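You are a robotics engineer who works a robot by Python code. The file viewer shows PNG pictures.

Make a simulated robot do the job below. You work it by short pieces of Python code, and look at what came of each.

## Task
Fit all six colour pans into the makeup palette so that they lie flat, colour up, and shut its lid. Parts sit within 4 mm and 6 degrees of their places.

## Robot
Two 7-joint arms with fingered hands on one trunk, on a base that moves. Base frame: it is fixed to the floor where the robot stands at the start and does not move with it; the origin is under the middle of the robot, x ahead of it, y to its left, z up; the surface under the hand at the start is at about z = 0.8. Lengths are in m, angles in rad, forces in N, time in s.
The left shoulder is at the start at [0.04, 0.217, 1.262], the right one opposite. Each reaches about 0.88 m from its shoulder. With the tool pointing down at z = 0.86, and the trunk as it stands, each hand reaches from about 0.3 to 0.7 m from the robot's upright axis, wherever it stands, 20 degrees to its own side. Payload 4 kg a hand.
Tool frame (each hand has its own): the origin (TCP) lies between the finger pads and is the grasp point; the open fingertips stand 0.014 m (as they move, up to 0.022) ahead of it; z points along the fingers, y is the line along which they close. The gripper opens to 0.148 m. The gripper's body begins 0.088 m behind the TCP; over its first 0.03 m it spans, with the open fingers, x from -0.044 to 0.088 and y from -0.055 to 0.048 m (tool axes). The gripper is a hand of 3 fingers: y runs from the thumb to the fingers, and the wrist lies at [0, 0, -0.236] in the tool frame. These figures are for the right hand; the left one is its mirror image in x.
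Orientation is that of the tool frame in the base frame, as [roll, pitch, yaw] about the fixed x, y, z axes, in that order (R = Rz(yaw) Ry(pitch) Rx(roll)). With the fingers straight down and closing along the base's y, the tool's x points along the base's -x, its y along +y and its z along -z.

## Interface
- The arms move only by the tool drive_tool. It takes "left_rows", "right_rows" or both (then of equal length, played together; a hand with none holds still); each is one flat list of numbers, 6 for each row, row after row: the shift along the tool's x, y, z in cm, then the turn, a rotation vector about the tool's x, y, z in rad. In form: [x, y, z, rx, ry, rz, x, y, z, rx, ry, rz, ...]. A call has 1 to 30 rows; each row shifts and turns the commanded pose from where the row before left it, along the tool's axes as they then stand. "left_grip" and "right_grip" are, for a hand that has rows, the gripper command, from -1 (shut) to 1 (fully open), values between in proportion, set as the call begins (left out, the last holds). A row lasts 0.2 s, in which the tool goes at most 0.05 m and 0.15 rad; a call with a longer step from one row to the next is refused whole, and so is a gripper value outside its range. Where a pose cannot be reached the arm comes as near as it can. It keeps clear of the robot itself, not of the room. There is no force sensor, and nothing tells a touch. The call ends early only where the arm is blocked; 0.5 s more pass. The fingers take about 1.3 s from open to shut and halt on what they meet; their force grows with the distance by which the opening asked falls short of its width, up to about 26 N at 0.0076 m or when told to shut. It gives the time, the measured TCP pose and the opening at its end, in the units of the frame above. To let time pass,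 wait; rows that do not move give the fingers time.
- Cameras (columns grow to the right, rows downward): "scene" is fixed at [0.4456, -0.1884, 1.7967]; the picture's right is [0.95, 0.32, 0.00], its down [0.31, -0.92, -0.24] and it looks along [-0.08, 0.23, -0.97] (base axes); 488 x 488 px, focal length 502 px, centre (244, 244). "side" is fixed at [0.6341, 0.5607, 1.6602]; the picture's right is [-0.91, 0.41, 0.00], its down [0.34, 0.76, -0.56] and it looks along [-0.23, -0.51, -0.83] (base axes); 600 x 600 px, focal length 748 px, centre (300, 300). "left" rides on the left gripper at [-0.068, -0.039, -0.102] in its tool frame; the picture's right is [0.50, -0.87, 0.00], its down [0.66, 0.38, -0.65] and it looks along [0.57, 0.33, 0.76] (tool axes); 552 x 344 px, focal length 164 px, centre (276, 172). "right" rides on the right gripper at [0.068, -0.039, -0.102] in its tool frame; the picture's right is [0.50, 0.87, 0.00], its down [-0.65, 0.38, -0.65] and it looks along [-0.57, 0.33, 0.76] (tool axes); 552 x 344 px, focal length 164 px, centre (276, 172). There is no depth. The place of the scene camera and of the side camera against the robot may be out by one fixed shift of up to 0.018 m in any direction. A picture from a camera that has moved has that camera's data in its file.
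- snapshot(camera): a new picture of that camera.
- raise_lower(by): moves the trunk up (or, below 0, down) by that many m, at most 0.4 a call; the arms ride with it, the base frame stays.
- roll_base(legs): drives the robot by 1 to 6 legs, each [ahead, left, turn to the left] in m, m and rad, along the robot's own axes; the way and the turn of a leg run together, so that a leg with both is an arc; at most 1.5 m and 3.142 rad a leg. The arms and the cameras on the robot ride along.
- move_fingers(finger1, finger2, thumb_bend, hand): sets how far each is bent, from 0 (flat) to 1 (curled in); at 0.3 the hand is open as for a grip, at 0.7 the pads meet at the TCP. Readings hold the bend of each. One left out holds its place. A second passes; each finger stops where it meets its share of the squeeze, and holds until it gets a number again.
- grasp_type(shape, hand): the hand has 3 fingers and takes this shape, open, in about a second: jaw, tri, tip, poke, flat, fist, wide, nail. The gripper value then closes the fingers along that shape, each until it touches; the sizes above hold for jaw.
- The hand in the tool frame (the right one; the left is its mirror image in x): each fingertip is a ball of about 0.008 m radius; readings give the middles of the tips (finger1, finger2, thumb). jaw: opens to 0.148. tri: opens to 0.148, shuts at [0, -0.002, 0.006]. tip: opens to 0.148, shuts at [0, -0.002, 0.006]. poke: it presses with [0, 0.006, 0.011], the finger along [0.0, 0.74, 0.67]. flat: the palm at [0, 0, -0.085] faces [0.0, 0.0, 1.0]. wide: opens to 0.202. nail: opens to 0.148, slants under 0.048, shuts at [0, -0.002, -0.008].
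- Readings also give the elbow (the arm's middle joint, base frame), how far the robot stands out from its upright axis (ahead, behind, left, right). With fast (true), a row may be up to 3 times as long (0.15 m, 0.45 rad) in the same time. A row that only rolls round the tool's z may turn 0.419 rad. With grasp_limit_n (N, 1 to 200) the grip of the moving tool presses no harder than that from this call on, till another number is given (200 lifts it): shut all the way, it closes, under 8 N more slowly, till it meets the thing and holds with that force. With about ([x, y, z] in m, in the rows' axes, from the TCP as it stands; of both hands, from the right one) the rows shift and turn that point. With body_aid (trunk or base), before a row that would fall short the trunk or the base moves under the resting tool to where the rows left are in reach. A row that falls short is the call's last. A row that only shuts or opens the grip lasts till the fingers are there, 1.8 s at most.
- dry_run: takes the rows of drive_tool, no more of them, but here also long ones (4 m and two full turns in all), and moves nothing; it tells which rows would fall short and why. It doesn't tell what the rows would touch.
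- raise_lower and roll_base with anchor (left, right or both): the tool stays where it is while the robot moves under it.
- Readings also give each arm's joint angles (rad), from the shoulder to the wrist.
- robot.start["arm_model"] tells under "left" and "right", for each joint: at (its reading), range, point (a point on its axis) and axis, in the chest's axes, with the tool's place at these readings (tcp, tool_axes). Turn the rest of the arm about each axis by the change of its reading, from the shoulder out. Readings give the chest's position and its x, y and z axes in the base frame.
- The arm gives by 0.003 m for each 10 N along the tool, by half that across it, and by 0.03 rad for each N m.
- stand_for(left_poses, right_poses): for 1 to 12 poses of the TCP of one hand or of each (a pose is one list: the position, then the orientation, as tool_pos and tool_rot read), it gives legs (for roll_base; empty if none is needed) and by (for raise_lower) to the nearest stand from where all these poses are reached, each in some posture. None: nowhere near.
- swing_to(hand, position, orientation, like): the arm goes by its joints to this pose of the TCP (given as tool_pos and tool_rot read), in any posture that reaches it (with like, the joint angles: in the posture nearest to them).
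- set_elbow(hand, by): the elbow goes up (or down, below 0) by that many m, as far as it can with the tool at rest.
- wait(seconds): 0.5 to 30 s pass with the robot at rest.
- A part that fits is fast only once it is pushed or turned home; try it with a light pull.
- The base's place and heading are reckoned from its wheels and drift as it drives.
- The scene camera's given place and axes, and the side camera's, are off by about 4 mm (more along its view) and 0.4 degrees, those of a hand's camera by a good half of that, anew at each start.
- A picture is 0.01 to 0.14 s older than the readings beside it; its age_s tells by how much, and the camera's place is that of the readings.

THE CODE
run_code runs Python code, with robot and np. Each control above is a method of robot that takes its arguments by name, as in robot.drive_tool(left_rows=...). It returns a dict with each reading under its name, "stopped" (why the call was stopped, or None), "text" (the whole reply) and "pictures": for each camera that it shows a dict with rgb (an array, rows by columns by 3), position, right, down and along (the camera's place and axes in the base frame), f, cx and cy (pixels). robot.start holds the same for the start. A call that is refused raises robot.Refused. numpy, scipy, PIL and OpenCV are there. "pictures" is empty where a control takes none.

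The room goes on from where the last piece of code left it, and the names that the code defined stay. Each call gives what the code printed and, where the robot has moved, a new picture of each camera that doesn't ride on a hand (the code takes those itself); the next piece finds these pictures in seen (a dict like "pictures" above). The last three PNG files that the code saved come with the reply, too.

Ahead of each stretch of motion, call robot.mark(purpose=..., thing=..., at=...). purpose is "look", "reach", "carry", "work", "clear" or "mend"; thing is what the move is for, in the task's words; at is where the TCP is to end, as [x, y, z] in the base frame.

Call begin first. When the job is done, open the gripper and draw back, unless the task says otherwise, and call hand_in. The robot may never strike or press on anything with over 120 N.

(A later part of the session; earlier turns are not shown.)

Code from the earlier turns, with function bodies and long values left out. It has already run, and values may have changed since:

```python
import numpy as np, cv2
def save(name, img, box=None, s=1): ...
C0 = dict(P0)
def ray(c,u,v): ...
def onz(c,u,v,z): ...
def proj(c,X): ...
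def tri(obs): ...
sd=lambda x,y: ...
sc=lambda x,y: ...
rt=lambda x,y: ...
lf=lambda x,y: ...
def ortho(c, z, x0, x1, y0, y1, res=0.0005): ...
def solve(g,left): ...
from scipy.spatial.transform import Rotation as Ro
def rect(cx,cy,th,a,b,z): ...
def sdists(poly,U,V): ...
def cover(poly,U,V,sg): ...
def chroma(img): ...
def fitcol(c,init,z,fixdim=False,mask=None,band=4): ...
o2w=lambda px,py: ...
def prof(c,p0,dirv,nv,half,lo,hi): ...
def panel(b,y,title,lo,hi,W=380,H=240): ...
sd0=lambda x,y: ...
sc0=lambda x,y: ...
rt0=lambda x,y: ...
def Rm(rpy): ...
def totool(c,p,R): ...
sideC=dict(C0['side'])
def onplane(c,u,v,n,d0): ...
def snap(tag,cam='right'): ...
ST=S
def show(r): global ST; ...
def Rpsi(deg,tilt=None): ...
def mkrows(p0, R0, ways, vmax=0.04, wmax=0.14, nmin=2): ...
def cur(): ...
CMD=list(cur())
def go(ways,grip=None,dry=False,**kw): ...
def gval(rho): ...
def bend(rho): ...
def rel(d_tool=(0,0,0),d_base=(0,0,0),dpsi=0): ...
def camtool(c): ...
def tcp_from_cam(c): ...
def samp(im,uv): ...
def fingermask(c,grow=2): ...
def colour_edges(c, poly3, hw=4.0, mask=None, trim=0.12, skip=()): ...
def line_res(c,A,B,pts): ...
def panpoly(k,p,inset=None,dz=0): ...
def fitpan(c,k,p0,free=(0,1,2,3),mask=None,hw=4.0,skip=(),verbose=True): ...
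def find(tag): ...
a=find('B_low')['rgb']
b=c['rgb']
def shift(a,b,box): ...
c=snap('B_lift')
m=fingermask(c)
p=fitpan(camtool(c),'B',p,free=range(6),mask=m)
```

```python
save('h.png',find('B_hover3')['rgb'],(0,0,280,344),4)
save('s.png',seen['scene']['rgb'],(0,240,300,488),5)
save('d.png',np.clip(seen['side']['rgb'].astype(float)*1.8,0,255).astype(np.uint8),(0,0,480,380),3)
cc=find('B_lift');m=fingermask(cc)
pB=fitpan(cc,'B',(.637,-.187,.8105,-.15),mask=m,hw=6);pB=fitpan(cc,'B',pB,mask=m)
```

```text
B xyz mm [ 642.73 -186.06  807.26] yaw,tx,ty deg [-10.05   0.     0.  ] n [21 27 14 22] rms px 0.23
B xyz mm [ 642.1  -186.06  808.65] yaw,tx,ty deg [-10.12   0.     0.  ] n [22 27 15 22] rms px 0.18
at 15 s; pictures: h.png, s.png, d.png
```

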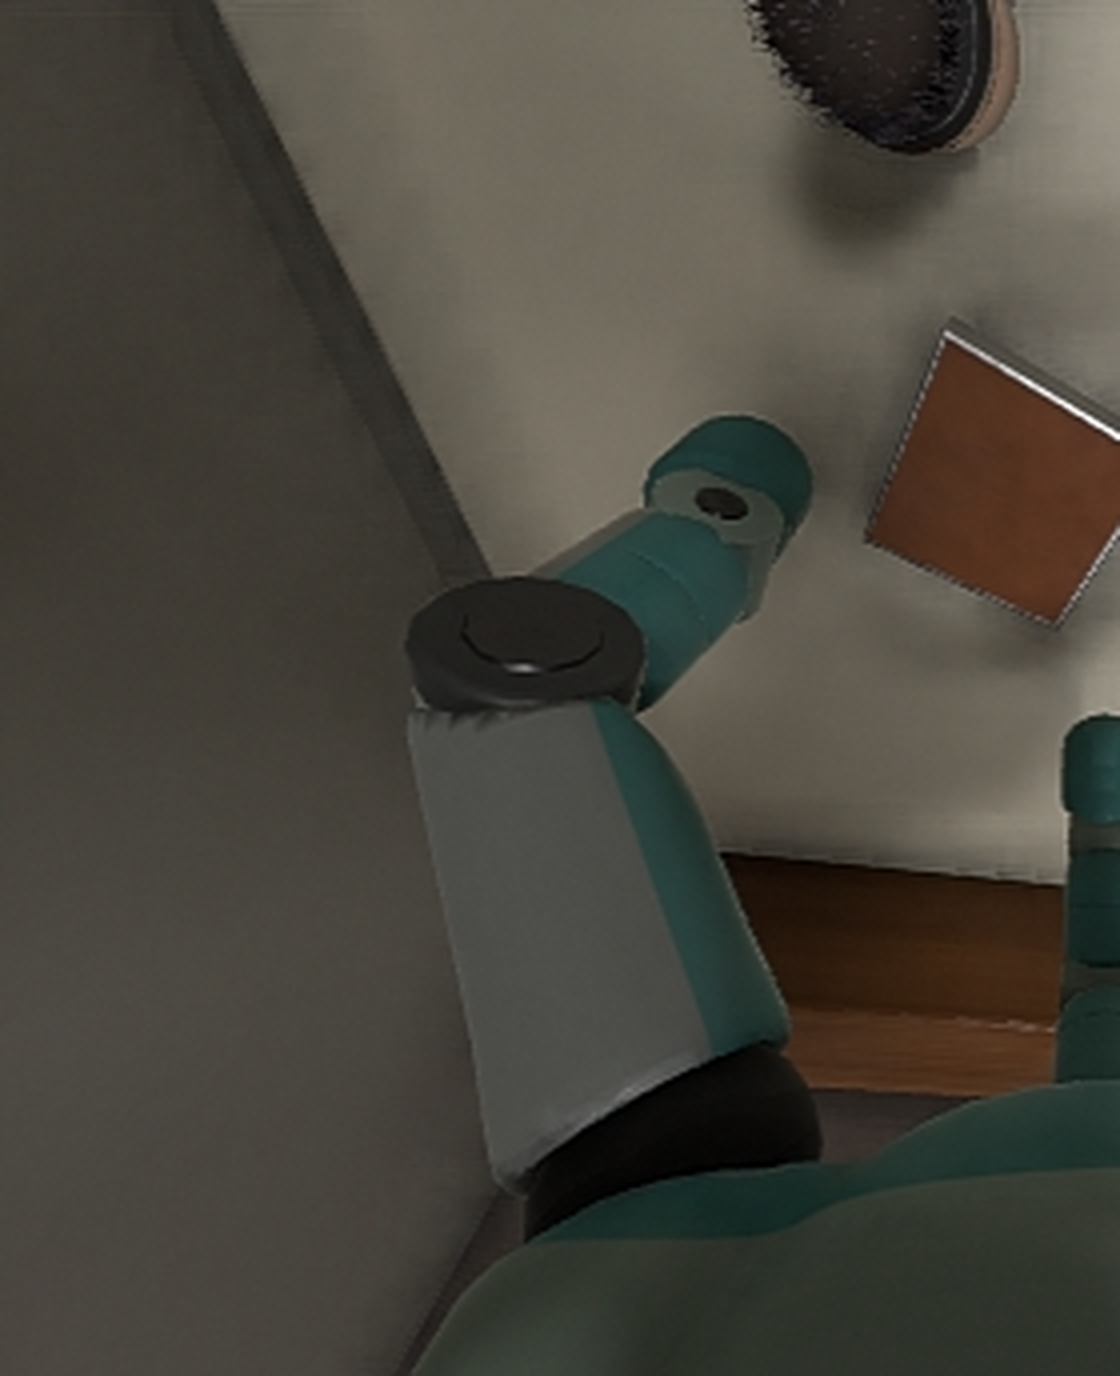

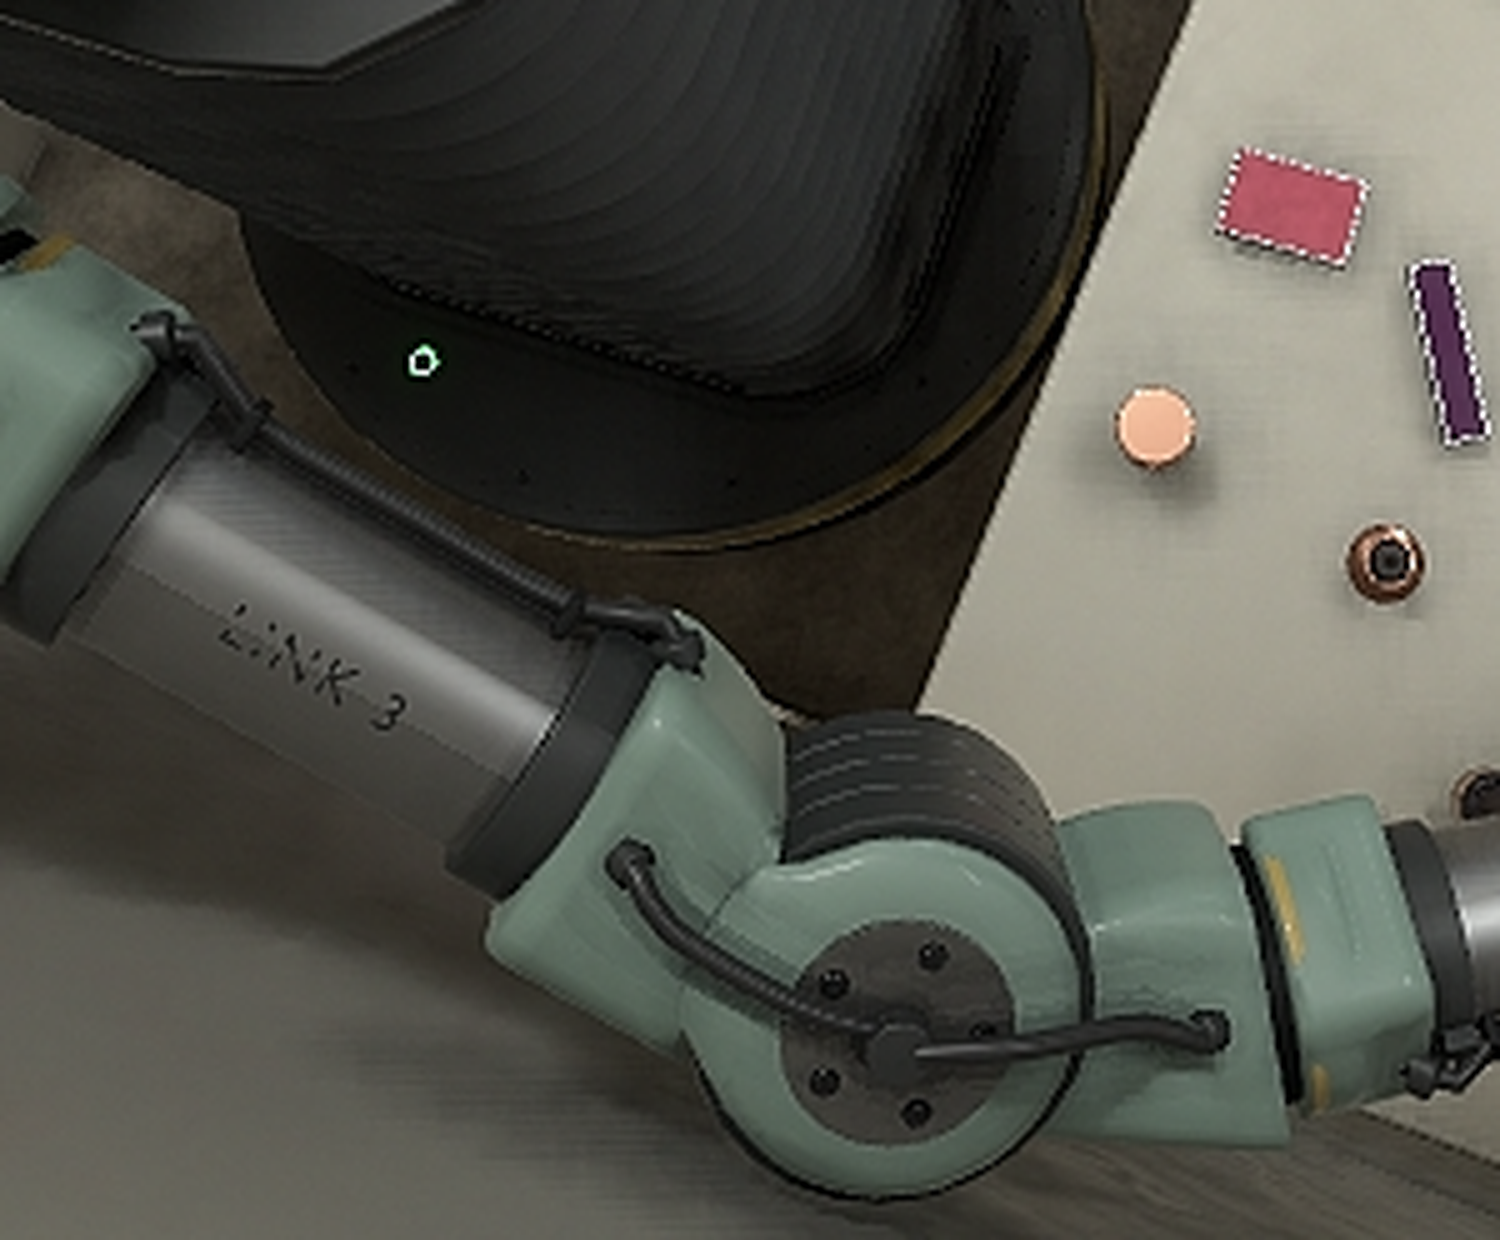

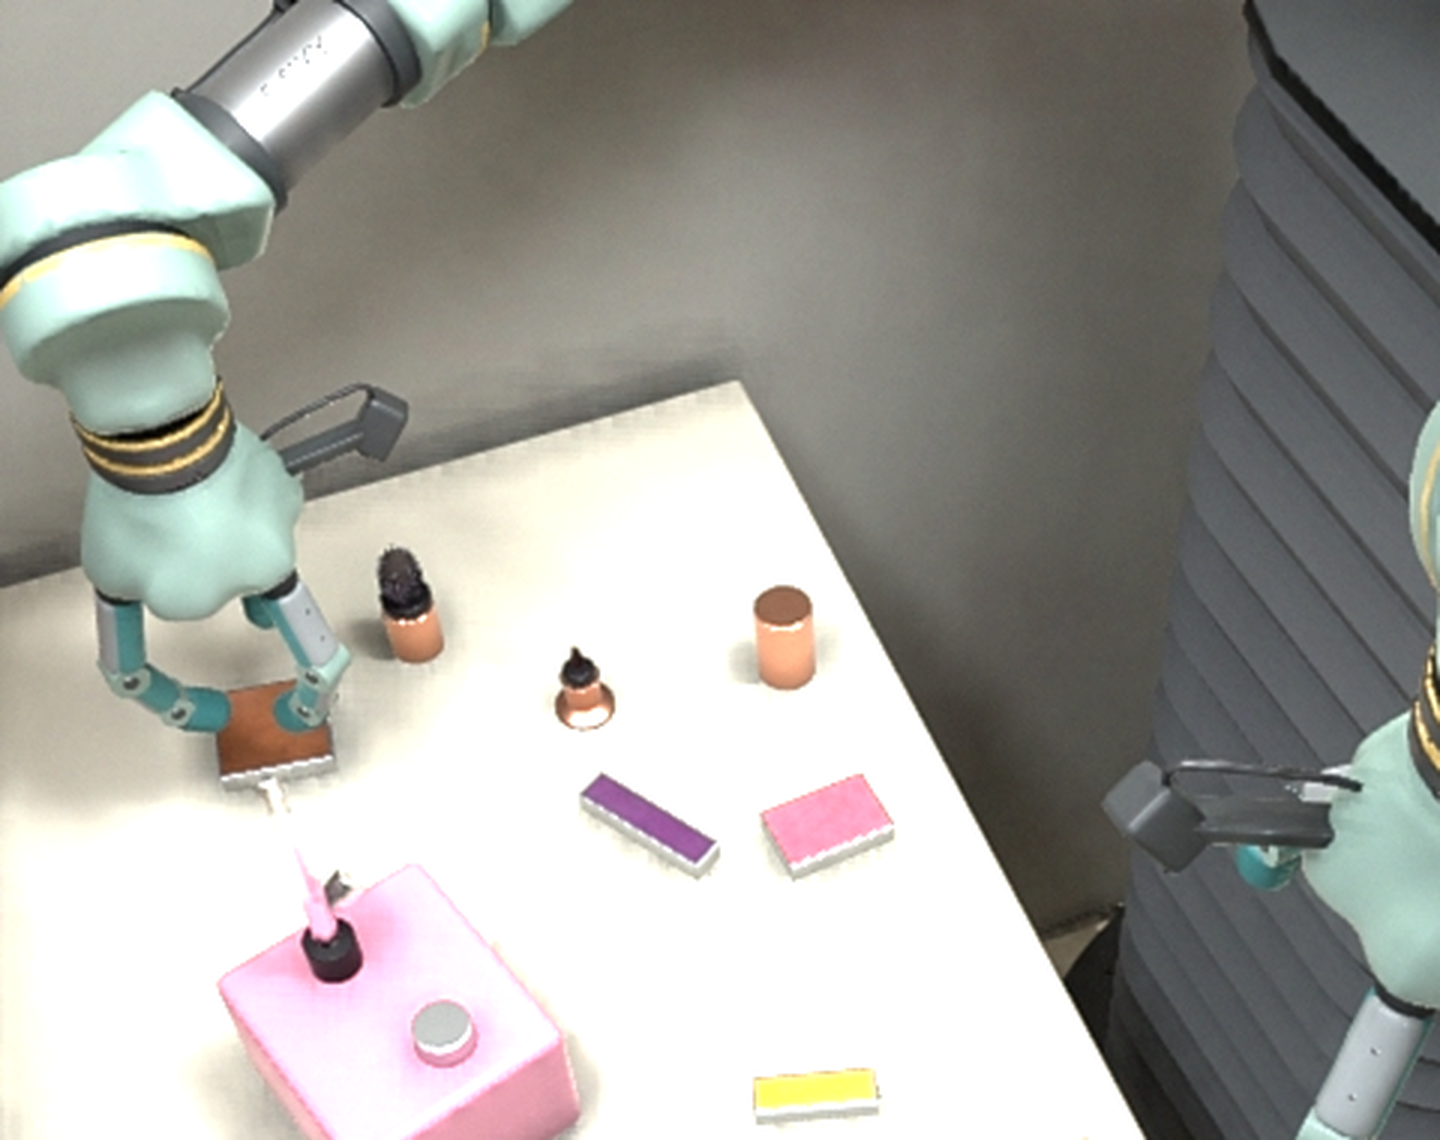

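```python
print('skirting top/bottom from side',onz(sideC,1075/3,915/3,0.1),onz(sideC,1075/3,915/3,0.08))
print('table corner',onz(sideC,738/3,380/3,0.8), onz(sideC,0,585/3,0.8))
a=ray(C0['right'],0,435/2);b=ray(find('B_hover3'),440/4,1300/4)
t=np.linalg.solve(np.stack([a[1][:2],-b[1][:2]],1),(b[0]-a[0])[:2]);print('room corner',a[0]+a[1]*t[0])
print('skirting from scene',onz(seen['scene'],800/5,240+720/5,0.1),onz(seen['scene'],800/5,240+720/5,0.0))
for u,v in [(170,10),(440,570)]: print('ao strip',onz(find('B_hover3'),u/4,v/4,0.8))
# arm model
AM=robot.start['arm_model']['right']
def fk(q,chestp,chestR):
    Rk=np.eye(3);tk=np.zeros(3);pts=[];axs=[]
    for i in range(7):
        p=np.array(AM['point'][i]);ax=np.array(AM['axis'][i]);ax=ax/np.linalg.norm(ax)
        pts.append(Rk@p+tk);axs.append(Rk@ax)
        Ri=Ro.from_rotvec(ax*(q[i]-AM['at'][i])).as_matrix()
        tk=Rk@(p-Ri@p)+tk;Rk=Rk@Ri
    tcp=Rk@np.array(AM['tcp'])+tk;Rt_=Rk@np.array(AM['tool_axes']).T
    return chestR@tcp+chestp,chestR@Rt_,np.array(pts)@chestR.T+chestp,np.array(axs)@chestR.T
chp=np.array(ST['chest position']);chR=np.array(ST['chest axes']).T
o=fk(ST['right_joint angles'],chp,chR);print(o[0],ST['right_tool_pos'],o[2][3],ST['right_elbow'],o[3][3]);print(o[1],cur()[1])
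```

```text
skirting top/bottom from side [ 0.0832 -0.3285  0.1   ] [ 0.076  -0.3398  0.08  ]
table corner [ 0.3438 -0.3189  0.8   ] [ 0.7413 -0.3336  0.8   ]
room corner [ 0.8695 -0.3484  0.9814]
skirting from scene [ 0.2008 -0.3186  0.1   ] [ 0.1863 -0.3263  0.    ]
ao strip [ 0.5756 -0.3432  0.8   ]
ao strip [ 0.6839 -0.3516  0.8   ]
[ 0.6362 -0.1737  0.8647] [0.6398, -0.1706, 0.8613] [ 0.3851 -0.2923  1.1422] [0.3849, -0.2891, 1.1438] [ 0.2724 -0.2476  0.9298]
[[-0.9332  0.3593  0.0055]
 [ 0.3593  0.9332  0.0029]
 [-0.0041  0.0047 -1.    ]] [[-0.9328  0.3603  0.0024]
 [ 0.3603  0.9328  0.0008]
 [-0.002   0.0016 -1.    ]]
at 15 s; pictures: none, as the robot has not moved
```

```python
robot.mark(purpose='mend',thing='brown colour pan',at=[0.646,-0.158,0.816])
h=0.415;M=np.array([[np.sin(h),-(1-np.cos(h))],[1-np.cos(h),np.sin(h)]])/h
R0=np.array([[np.cos(.035),-np.sin(.035)],[np.sin(.035),np.cos(.035)]])
l1=R0.T@np.array([0.0,0.09]);l2=np.linalg.solve(M,R0.T@np.array([0.003,0.122]))
print(l1,l2)
r=robot.roll_base(legs=[[float(l1[0]),float(l1[1]),0.0],[float(l2[0]),float(l2[1]),h]],anchor='right')
print(r['text']);show(r)
CMD[:]=cur()
c=snap('afterbase2');m=fingermask(c)
pB=fitpan(c,'B',pB,mask=m,hw=6);pB=fitpan(c,'B',pB,mask=m)
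save('h.png',c['rgb'],s=2)
```

```text
[0.0031 0.0899] [0.0324 0.1186]
clock: 21.3
left_tool_pos: [0.2096, 0.6227, 1.0595]
left_tool_rot: [3.141, -0.002, -2.693]
left_finger_gap: 0.1479
left_shape: jaw
left_bend: [0.3, 0.3, 0.3]
left_fingertips: [[-0.0711, 0.0404, 0.0061], [0.0706, 0.0406, 0.0063], [-0.0003, -0.0825, 0.0059]]
left_joint angles: [1.412, 1.068, -1.234, 2.318, -2.274, 2.204, -1.107]
left_elbow: [-0.0065, 0.7985, 1.2401]
right_tool_pos: [0.6399, -0.172, 0.8611]
right_tool_rot: [3.135, -0.002, 2.773]
right_finger_gap: 0.0465
right_shape: fingers
right_bend: [0.63, 0.64, 0.49]
right_fingertips: [[0.0182, 0.0119, 0.006], [-0.0179, 0.0091, 0.0057], [-0.0006, -0.0476, 0.0062]]
right_joint angles: [0.806, 1.293, -1.082, 1.173, -2.082, 1.494, 1.796]
right_elbow: [0.3745, -0.2229, 1.1876]
trunk travel left (down, up): [-0.433, 0.072]
robot x, y, heading: [0.0042, 0.2234, 0.448]
stands out: [0.462, 0.276, 0.59, 0.694]
chest position: [0.0088, 0.2224, 1.2624]
chest axes: [[0.901, 0.4339, -0.0035], [-0.4339, 0.901, 0.0012], [0.0037, 0.0005, 1.0]]
t 21.3 stopped None pos [ 0.6399 -0.172   0.8611] psi 68.88 z axis [ 0.0005  0.0069 -1.    ]
  bend [0.63, 0.64, 0.49] gap 0.0465 rho [21.7451 20.0803 47.6038] z [6.  5.7 6.2]
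  q [0.806, 1.293, -1.082, 1.173, -2.082, 1.494, 1.796] elbow [0.3745, -0.2229, 1.1876] chest z 1.2624
B xyz mm [ 644.87 -185.23  806.35] yaw,tx,ty deg [-10.13   0.     0.  ] n [16 26 17 22] rms px 0.24
B xyz mm [ 644.06 -185.27  807.87] yaw,tx,ty deg [-9.95  0.    0.  ] n [21 27 23 22] rms px 0.21
at 21 s; pictures: scene, side, h.png
```

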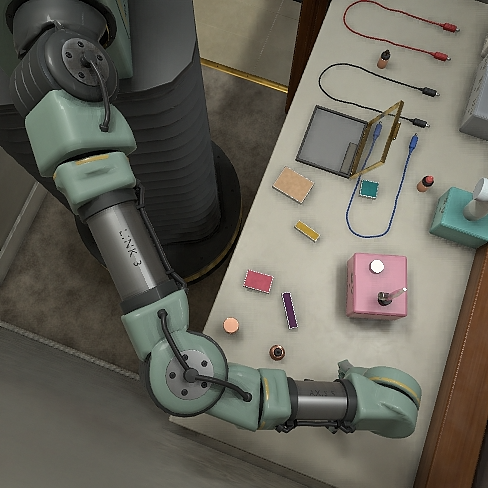

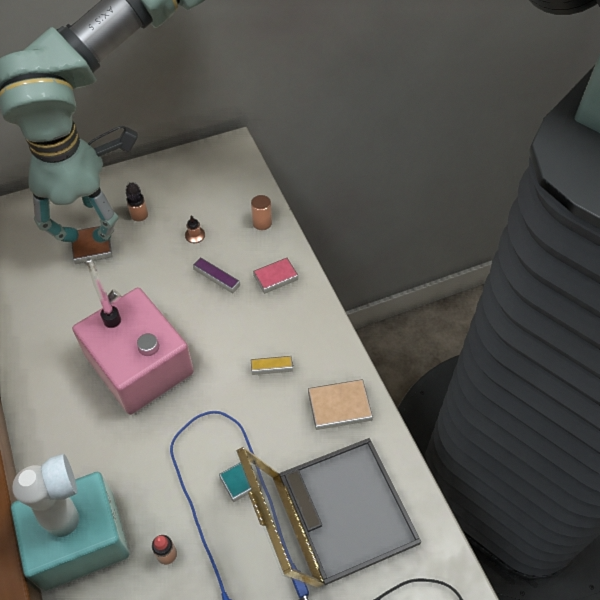

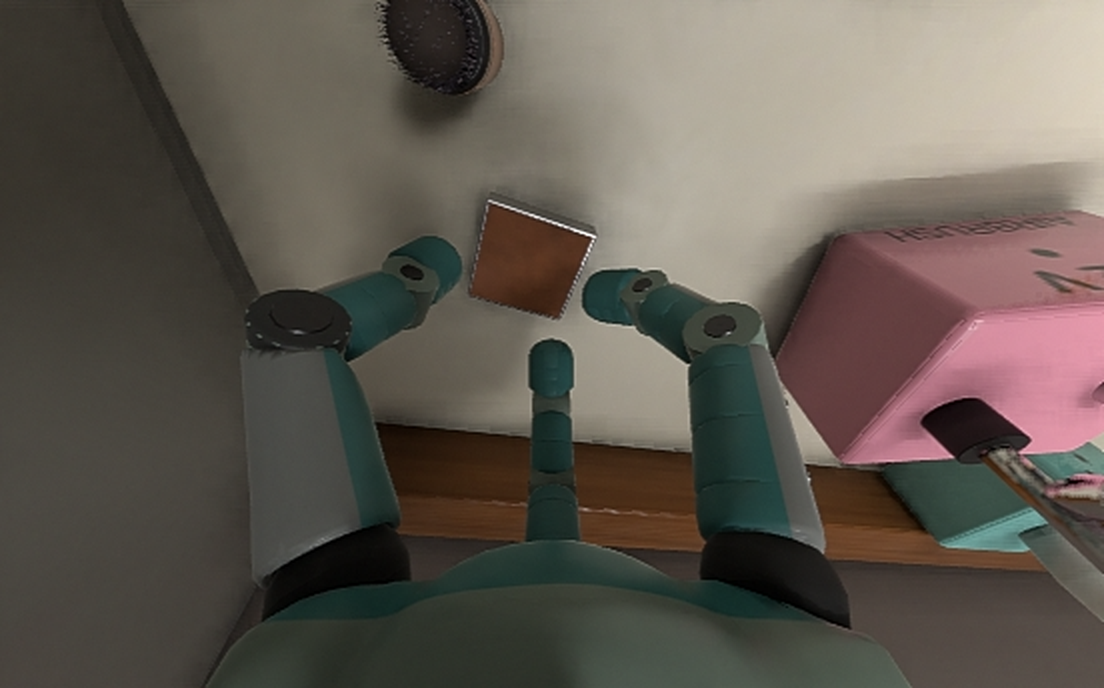

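```python
rows=[]
for tag,i in [('B_low',(-.0046,-.030,.0065,0.008)),('B_touch',(-.0039,-.0307,.0032,.006)),('afterbase2',None)]:
    cc=find(tag);m=fingermask(cc)
    cam=camtool(cc) if i else cc
    p=fitpan(cam,'B',i if i else pB,mask=m)
    for _ in range(3): p=fitpan(cam,'B',p,mask=m)
    row=[]
    for j in range(4):
        th=p[3]+j*np.pi/2
        n=np.array([np.cos(th),np.sin(th),0]);d=np.array([-n[1],n[0],0])
        p0=p[:3]+n*0.025
        b,y=prof(cam,p0,d,n,0.018,-0.004,0.010)
        v=p0-cam['position']
        row.append(panel(b,y*1.2,f"{tag} side{j} tan={-(v@n)/abs(v[2]):.3f}",-4,10))
    rows.append(np.hstack(row))
save('prof.png',np.vstack(rows))
g=find('B_grip')
save('g.png',np.clip(g['rgb'].astype(float)*1.8,0,255).astype(np.uint8),(180,95,350,205),9)
save('d.png',seen['side']['rgb'],(20,180,140,280),10)
```

```text
B xyz mm [ -4.58 -30.03   6.46] yaw,tx,ty deg [0.45 0.   0.  ] n [26 30 29 38] rms px 0.20
B xyz mm [ -4.58 -30.03   6.46] yaw,tx,ty deg [0.45 0.   0.  ] n [26 30 29 38] rms px 0.20
B xyz mm [ -4.58 -30.03   6.46] yaw,tx,ty deg [0.45 0.   0.  ] n [26 30 29 38] rms px 0.20
B xyz mm [ -4.58 -30.03   6.46] yaw,tx,ty deg [0.45 0.   0.  ] n [26 30 29 38] rms px 0.20
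B xyz mm [ -3.88 -30.68   3.23] yaw,tx,ty deg [0.34 0.   0.  ] n [26 31 26 39] rms px 0.20
B xyz mm [ -3.88 -30.68   3.23] yaw,tx,ty deg [0.34 0.   0.  ] n [26 31 26 39] rms px 0.20
B xyz mm [ -3.88 -30.68   3.23] yaw,tx,ty deg [0.34 0.   0.  ] n [26 31 26 39] rms px 0.20
B xyz mm [ -3.88 -30.68   3.23] yaw,tx,ty deg [0.34 0.   0.  ] n [26 31 26 39] rms px 0.20
B xyz mm [ 644.06 -185.27  807.87] yaw,tx,ty deg [-9.95  0.    0.  ] n [21 27 23 22] rms px 0.21
B xyz mm [ 644.06 -185.27  807.87] yaw,tx,ty deg [-9.95  0.    0.  ] n [21 27 23 22] rms px 0.21
B xyz mm [ 644.06 -185.27  807.87] yaw,tx,ty deg [-9.95  0.    0.  ] n [21 27 23 22] rms px 0.21
B xyz mm [ 644.06 -185.27  807.87] yaw,tx,ty deg [-9.95  0.    0.  ] n [21 27 23 22] rms px 0.21
at 21 s; pictures: prof.png, g.png, d.png
```

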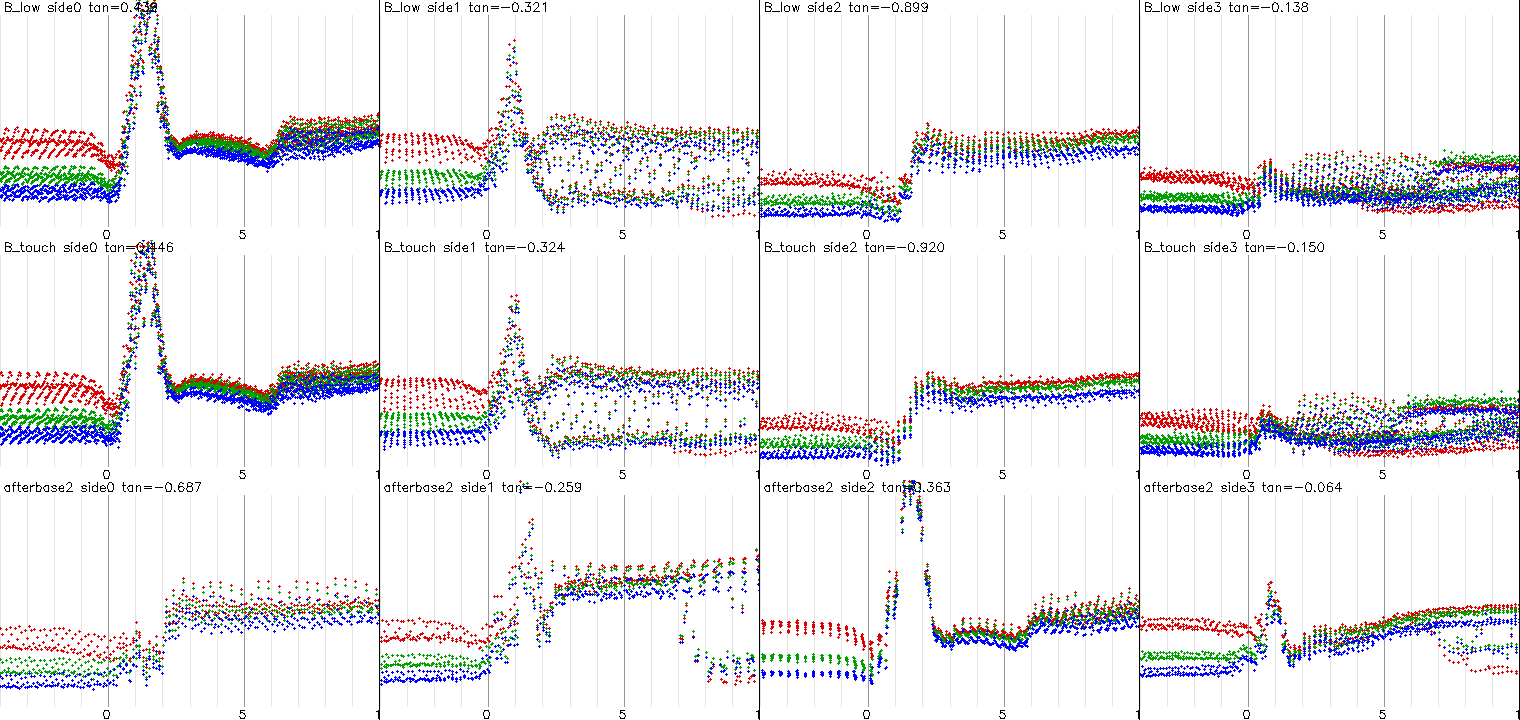

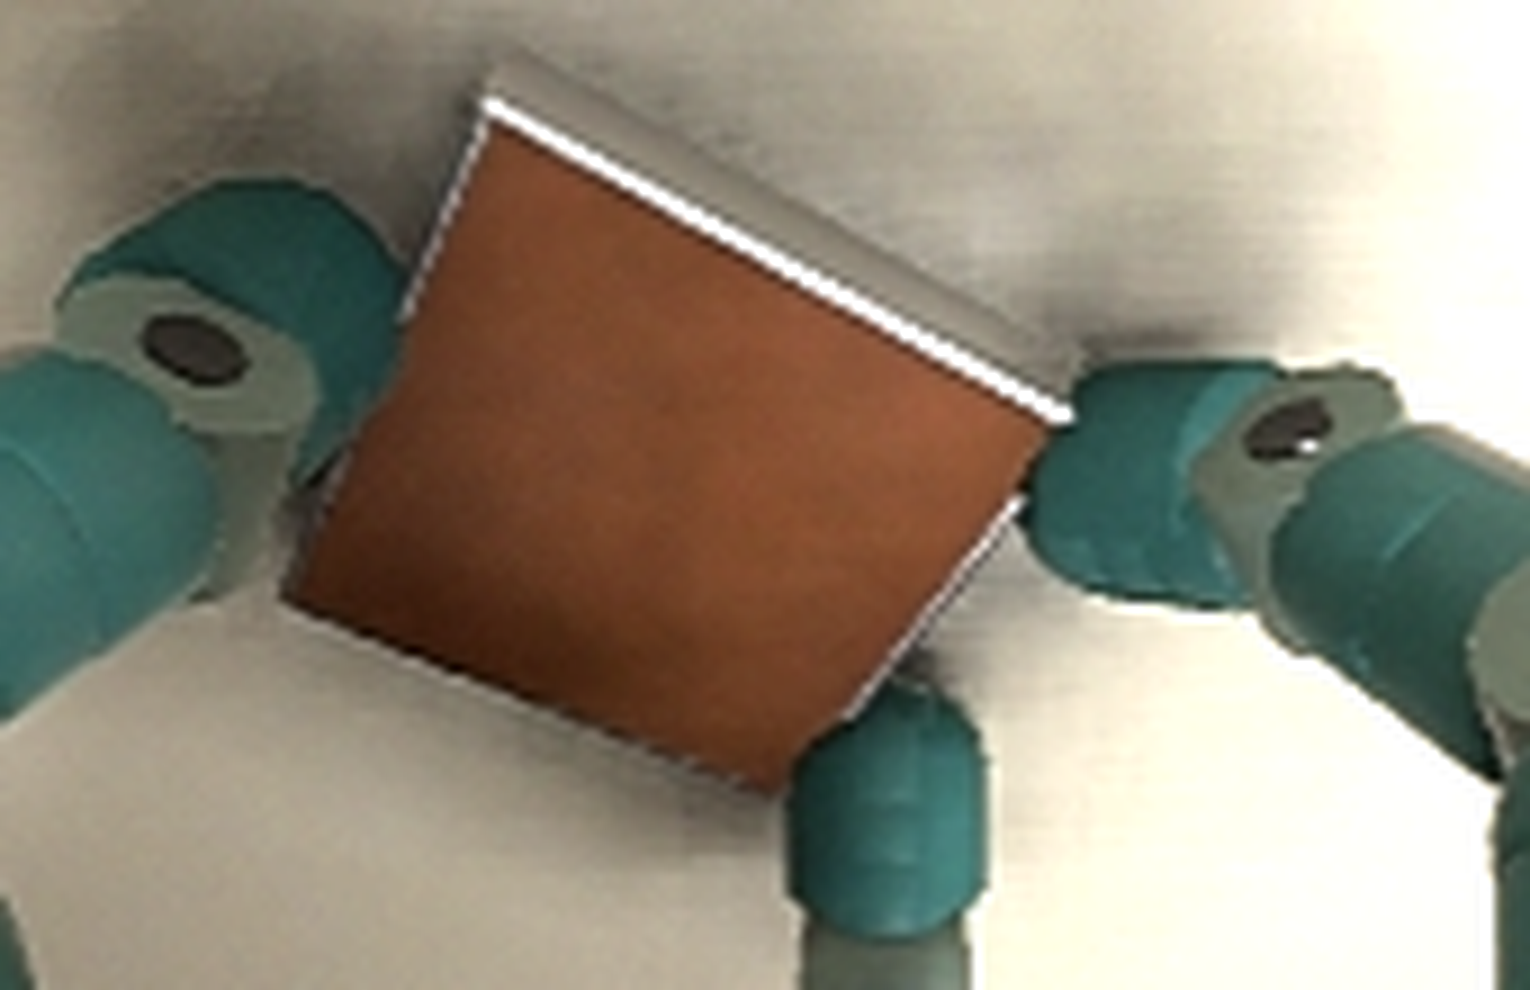

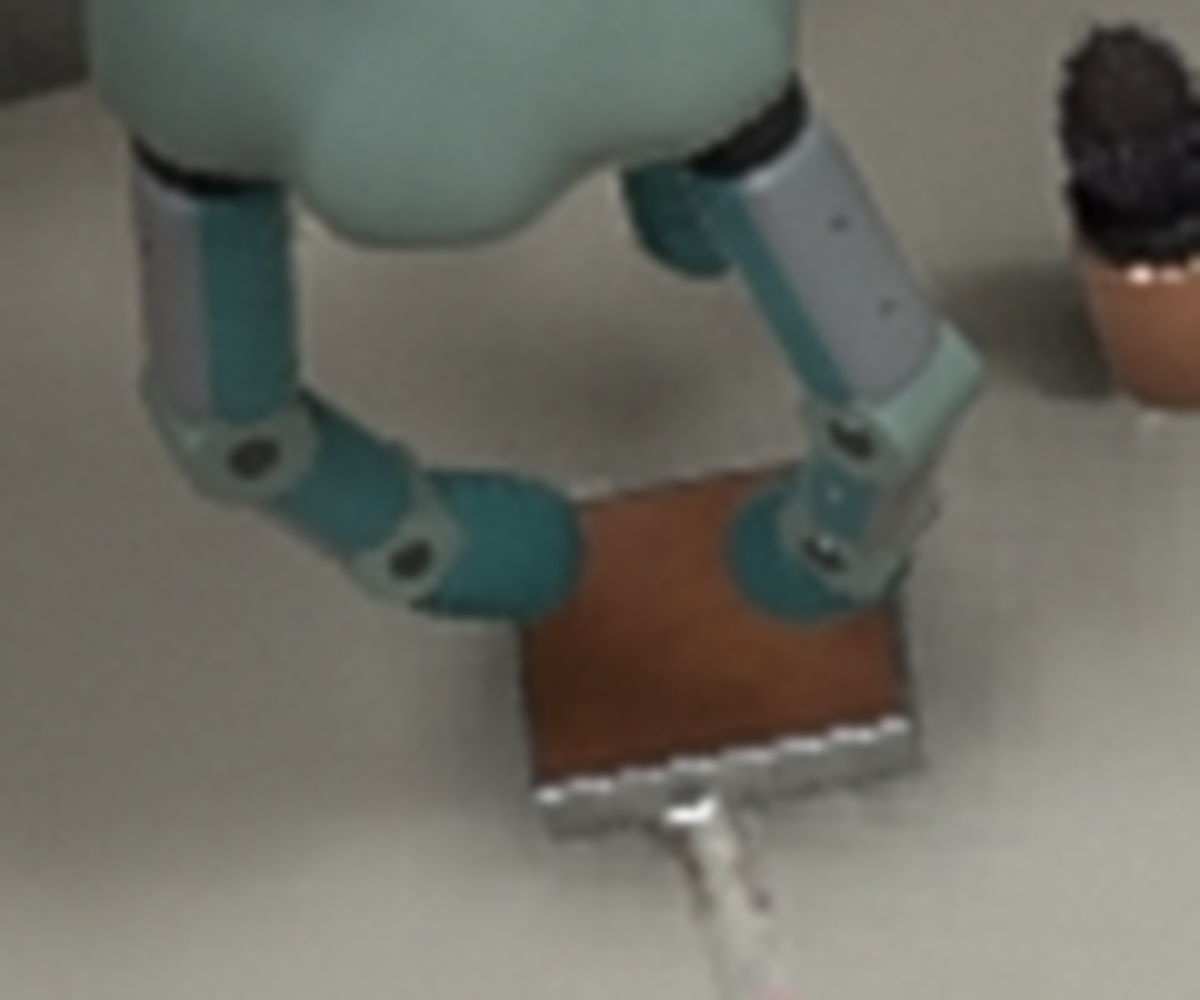

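```python
r=robot.move_fingers(thumb_bend=bend(0.066),hand='right');show(r)
def target_for(c,k,p,want_xy,want_z,psi_off=0.0):
    # p: pan pose in the tool frame of picture c; returns hand pose that puts the pan at want (camera-measured tool coordinates)
    pc,Rc=CMD[0],CMD[1]
    X=pc+Rc@p[:3];ax=Rc@np.array([np.cos(p[3]),np.sin(p[3]),0])
    psi=np.degrees(np.arctan2(ax[1],ax[0]))-90+psi_off
    R=Rpsi(psi)
    return X-R@np.array([want_xy[0],want_xy[1],want_z]),R,psi
c=find('afterbase2');p=fitpan(camtool(c),'B',(-.008,-.011,.053,-0.19),mask=fingermask(c))
tp,tR,psi=target_for(c,'B',p,(-0.0015,-0.0255),0.004);print(tp,psi)
tp[2]=0.8158
go([(tp+[0,0,0.02],tR),(tp,tR,0.5)],vmax=0.02)
c=snap('B_pre2');m=fingermask(c)
p=fitpan(camtool(c),'B',(-.0015,-.0255,.005,0),mask=m)
save('h.png',c['rgb'],(156,50,396,200),6)
```

```text
t 23.6 stopped None pos [ 0.6391 -0.1705  0.8613] psi 68.88 z axis [ 0.0005  0.0069 -1.    ]
  bend [0.63, 0.64, 0.4] gap 0.0672 rho [21.7451 20.0803 69.1001] z [6.  5.7 6.4]
  q [0.806, 1.293, -1.082, 1.18, -2.084, 1.494, 1.803] elbow [0.3745, -0.2229, 1.1876] chest z 1.2624
B xyz mm [-8.59 -9.68 52.21] yaw,tx,ty deg [-11.22   0.     0.  ] n [21 22 23 27] rms px 0.22
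[ 0.6474 -0.1584  0.8128] 80.1052892581705
t 25.2 stopped None pos [ 0.6459 -0.1584  0.8177] psi 79.88 z axis [ 0.0004 -0.0037 -1.    ]
  bend [0.63, 0.64, 0.39] gap 0.0698 rho [21.7451 20.0803 71.5011] z [6.  5.7 5.6]
  q [0.78, 1.196, -1.103, 1.07, -2.084, 1.417, 1.62] elbow [0.3872, -0.2012, 1.1601] chest z 1.2624
  rows 5 err mm [-1.456 -0.008  1.9  ] rot deg [-0.2127 -0.0207 -0.2234]
B xyz mm [ -1.01 -26.47   6.79] yaw,tx,ty deg [-0.01  0.    0.  ] n [22 30 30 38] rms px 0.15
at 25 s; pictures: scene, side, h.png
```

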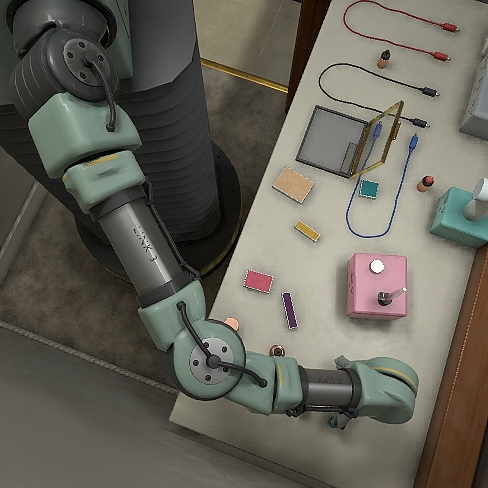

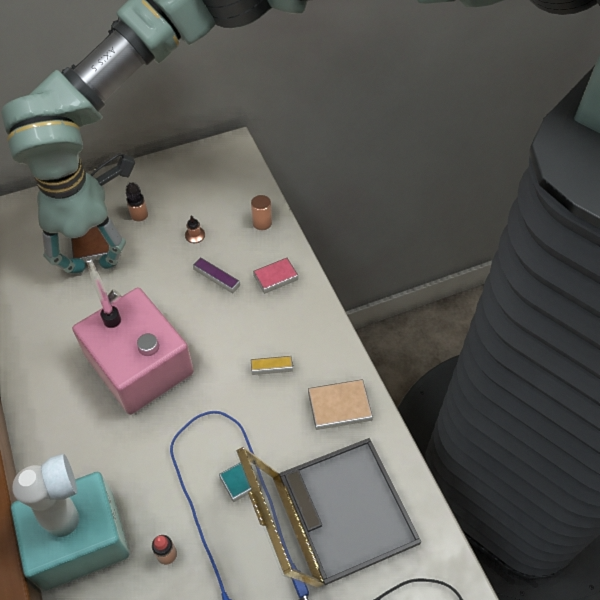

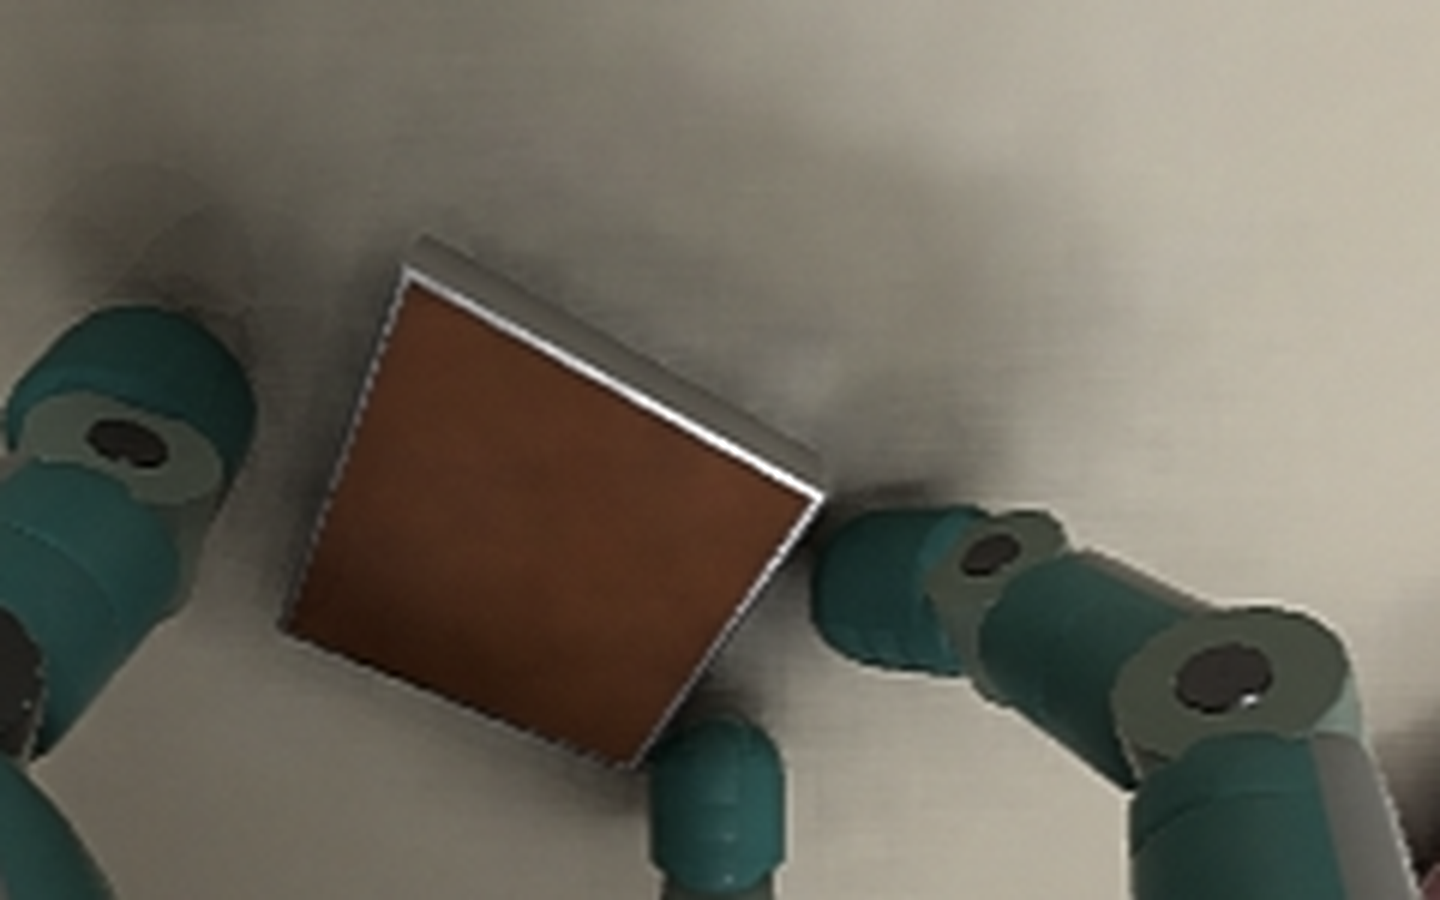

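```python
go([rel((0,-0.001,0.0028))],nmin=2)
c=snap('B_pre3');m=fingermask(c)
p=fitpan(camtool(c),'B',(-.001,-.0255,.004,0),mask=m)
if p[2]<0.0049:
    r=robot.move_fingers(thumb_bend=0.49,hand='right');show(r);print(r['right_fingertips'])
    c=snap('B_grip2');m=fingermask(c)
    p=fitpan(camtool(c),'B',(-.001,-.022,.004,0),mask=m)
    p=fitpan(camtool(c),'B',p,free=range(6),mask=m)
save('h.png',c['rgb'],(156,50,396,200),6)
```

```text
t 25.9 stopped None pos [ 0.6461 -0.1583  0.8145] psi 79.88 z axis [ 0.0004 -0.0037 -1.    ]
  bend [0.63, 0.64, 0.39] gap 0.0697 rho [21.7451 20.0803 71.5011] z [6.  5.7 5.6]
  q [0.778, 1.189, -1.101, 1.059, -2.082, 1.412, 1.616] elbow [0.3897, -0.1971, 1.1569] chest z 1.2625
  rows 2 err mm [-1.0841  1.0772  1.5   ] rot deg [-0.2127 -0.0207 -0.2234]
B xyz mm [ -0.61 -26.65   3.47] yaw,tx,ty deg [-0.04  0.    0.  ] n [18 31 31 39] rms px 0.16
t 27.2 stopped None pos [ 0.6463 -0.159   0.8154] psi 79.88 z axis [-0.0012 -0.0065 -1.    ]
  bend [0.63, 0.63, 0.48] gap 0.0536 rho [21.1152 21.5077 55.3008] z [5.5 6.3 7.7]
  q [0.78, 1.189, -1.103, 1.058, -2.086, 1.414, 1.616] elbow [0.3897, -0.1971, 1.1569] chest z 1.2625
[[0.0179, 0.0112, 0.0055], [-0.0183, 0.0113, 0.0063], [-0.0003, -0.0553, 0.0077]]
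B xyz mm [ -0.64 -21.6    3.72] yaw,tx,ty deg [0.35 0.   0.  ] n [11 30 16 38] rms px 0.22
B xyz mm [ -0.47 -21.56   3.41] yaw,tx,ty deg [0.72 1.24 0.22] n [11 30 16 38] rms px 0.18
at 27 s; pictures: scene, side, h.png
```

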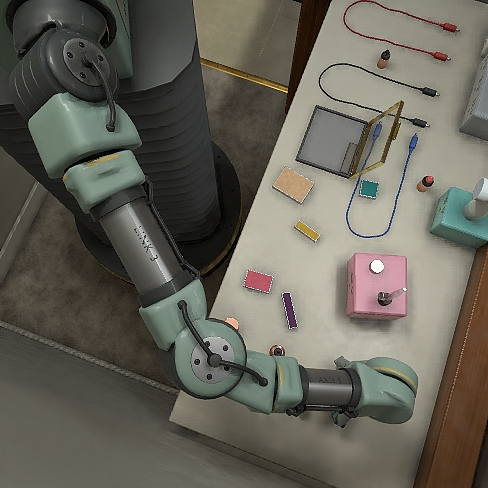

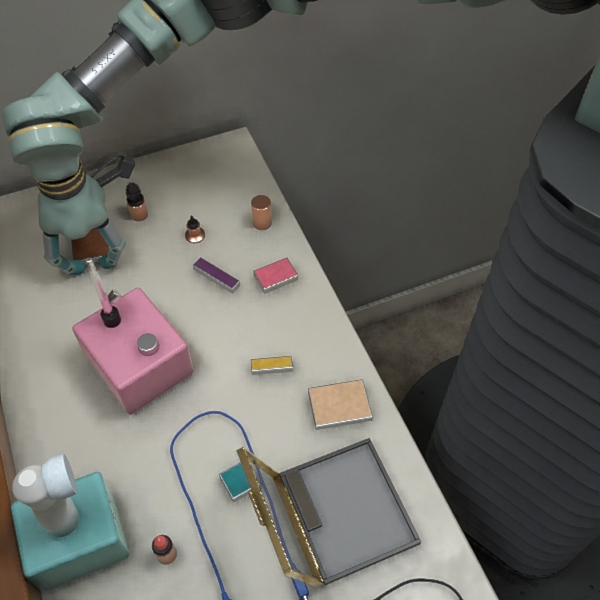

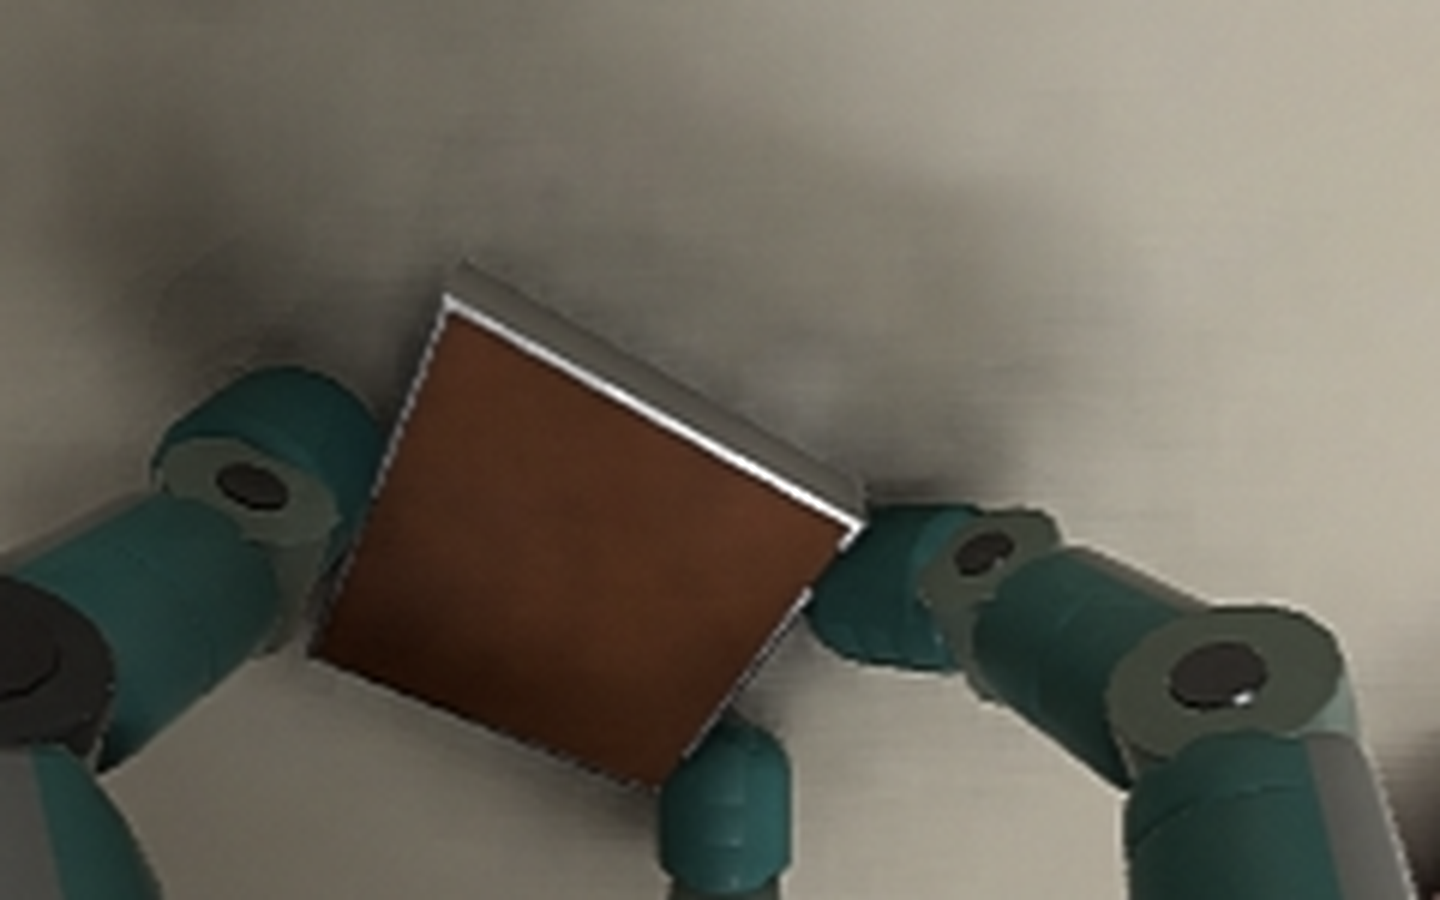

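```python
robot.mark(purpose='carry',thing='brown colour pan',at=[0.497,0.378,0.822])
go([(CMD[0]+[0,0,0.016],CMD[1])],vmax=0.008)
print(ST['right_fingertips'])
c=snap('B_lift2');m=fingermask(c)
p=fitpan(camtool(c),'B',(-.001,-.022,.004,0),mask=m)
p=fitpan(camtool(c),'B',p,free=range(6),mask=m)
save('h.png',c['rgb'],(156,50,396,200),6)
```

```text
t 28.5 stopped None pos [ 0.646  -0.1587  0.8307] psi 79.88 z axis [-0.0014 -0.0024 -1.    ]
  bend [0.63, 0.64, 0.48] gap 0.0535 rho [21.1152 19.1262 55.3008] z [5.5 5.7 7.7]
  q [0.798, 1.215, -1.103, 1.094, -2.091, 1.442, 1.62] elbow [0.3829, -0.2033, 1.1669] chest z 1.2624
  rows 4 err mm [-1.1841  0.6772  1.7   ] rot deg [-0.1363  0.0822 -0.2232]
[[0.0179, 0.0112, 0.0055], [-0.0166, 0.0095, 0.0057], [-0.0003, -0.0553, 0.0077]]
B xyz mm [ -0.29 -21.54   3.49] yaw,tx,ty deg [0.25 0.   0.  ] n [11 30 16 38] rms px 0.31
B xyz mm [ -0.5  -21.36   3.8 ] yaw,tx,ty deg [ 0.98  1.99 -0.64] n [11 30 17 37] rms px 0.19
at 29 s; pictures: scene, side, h.png
```

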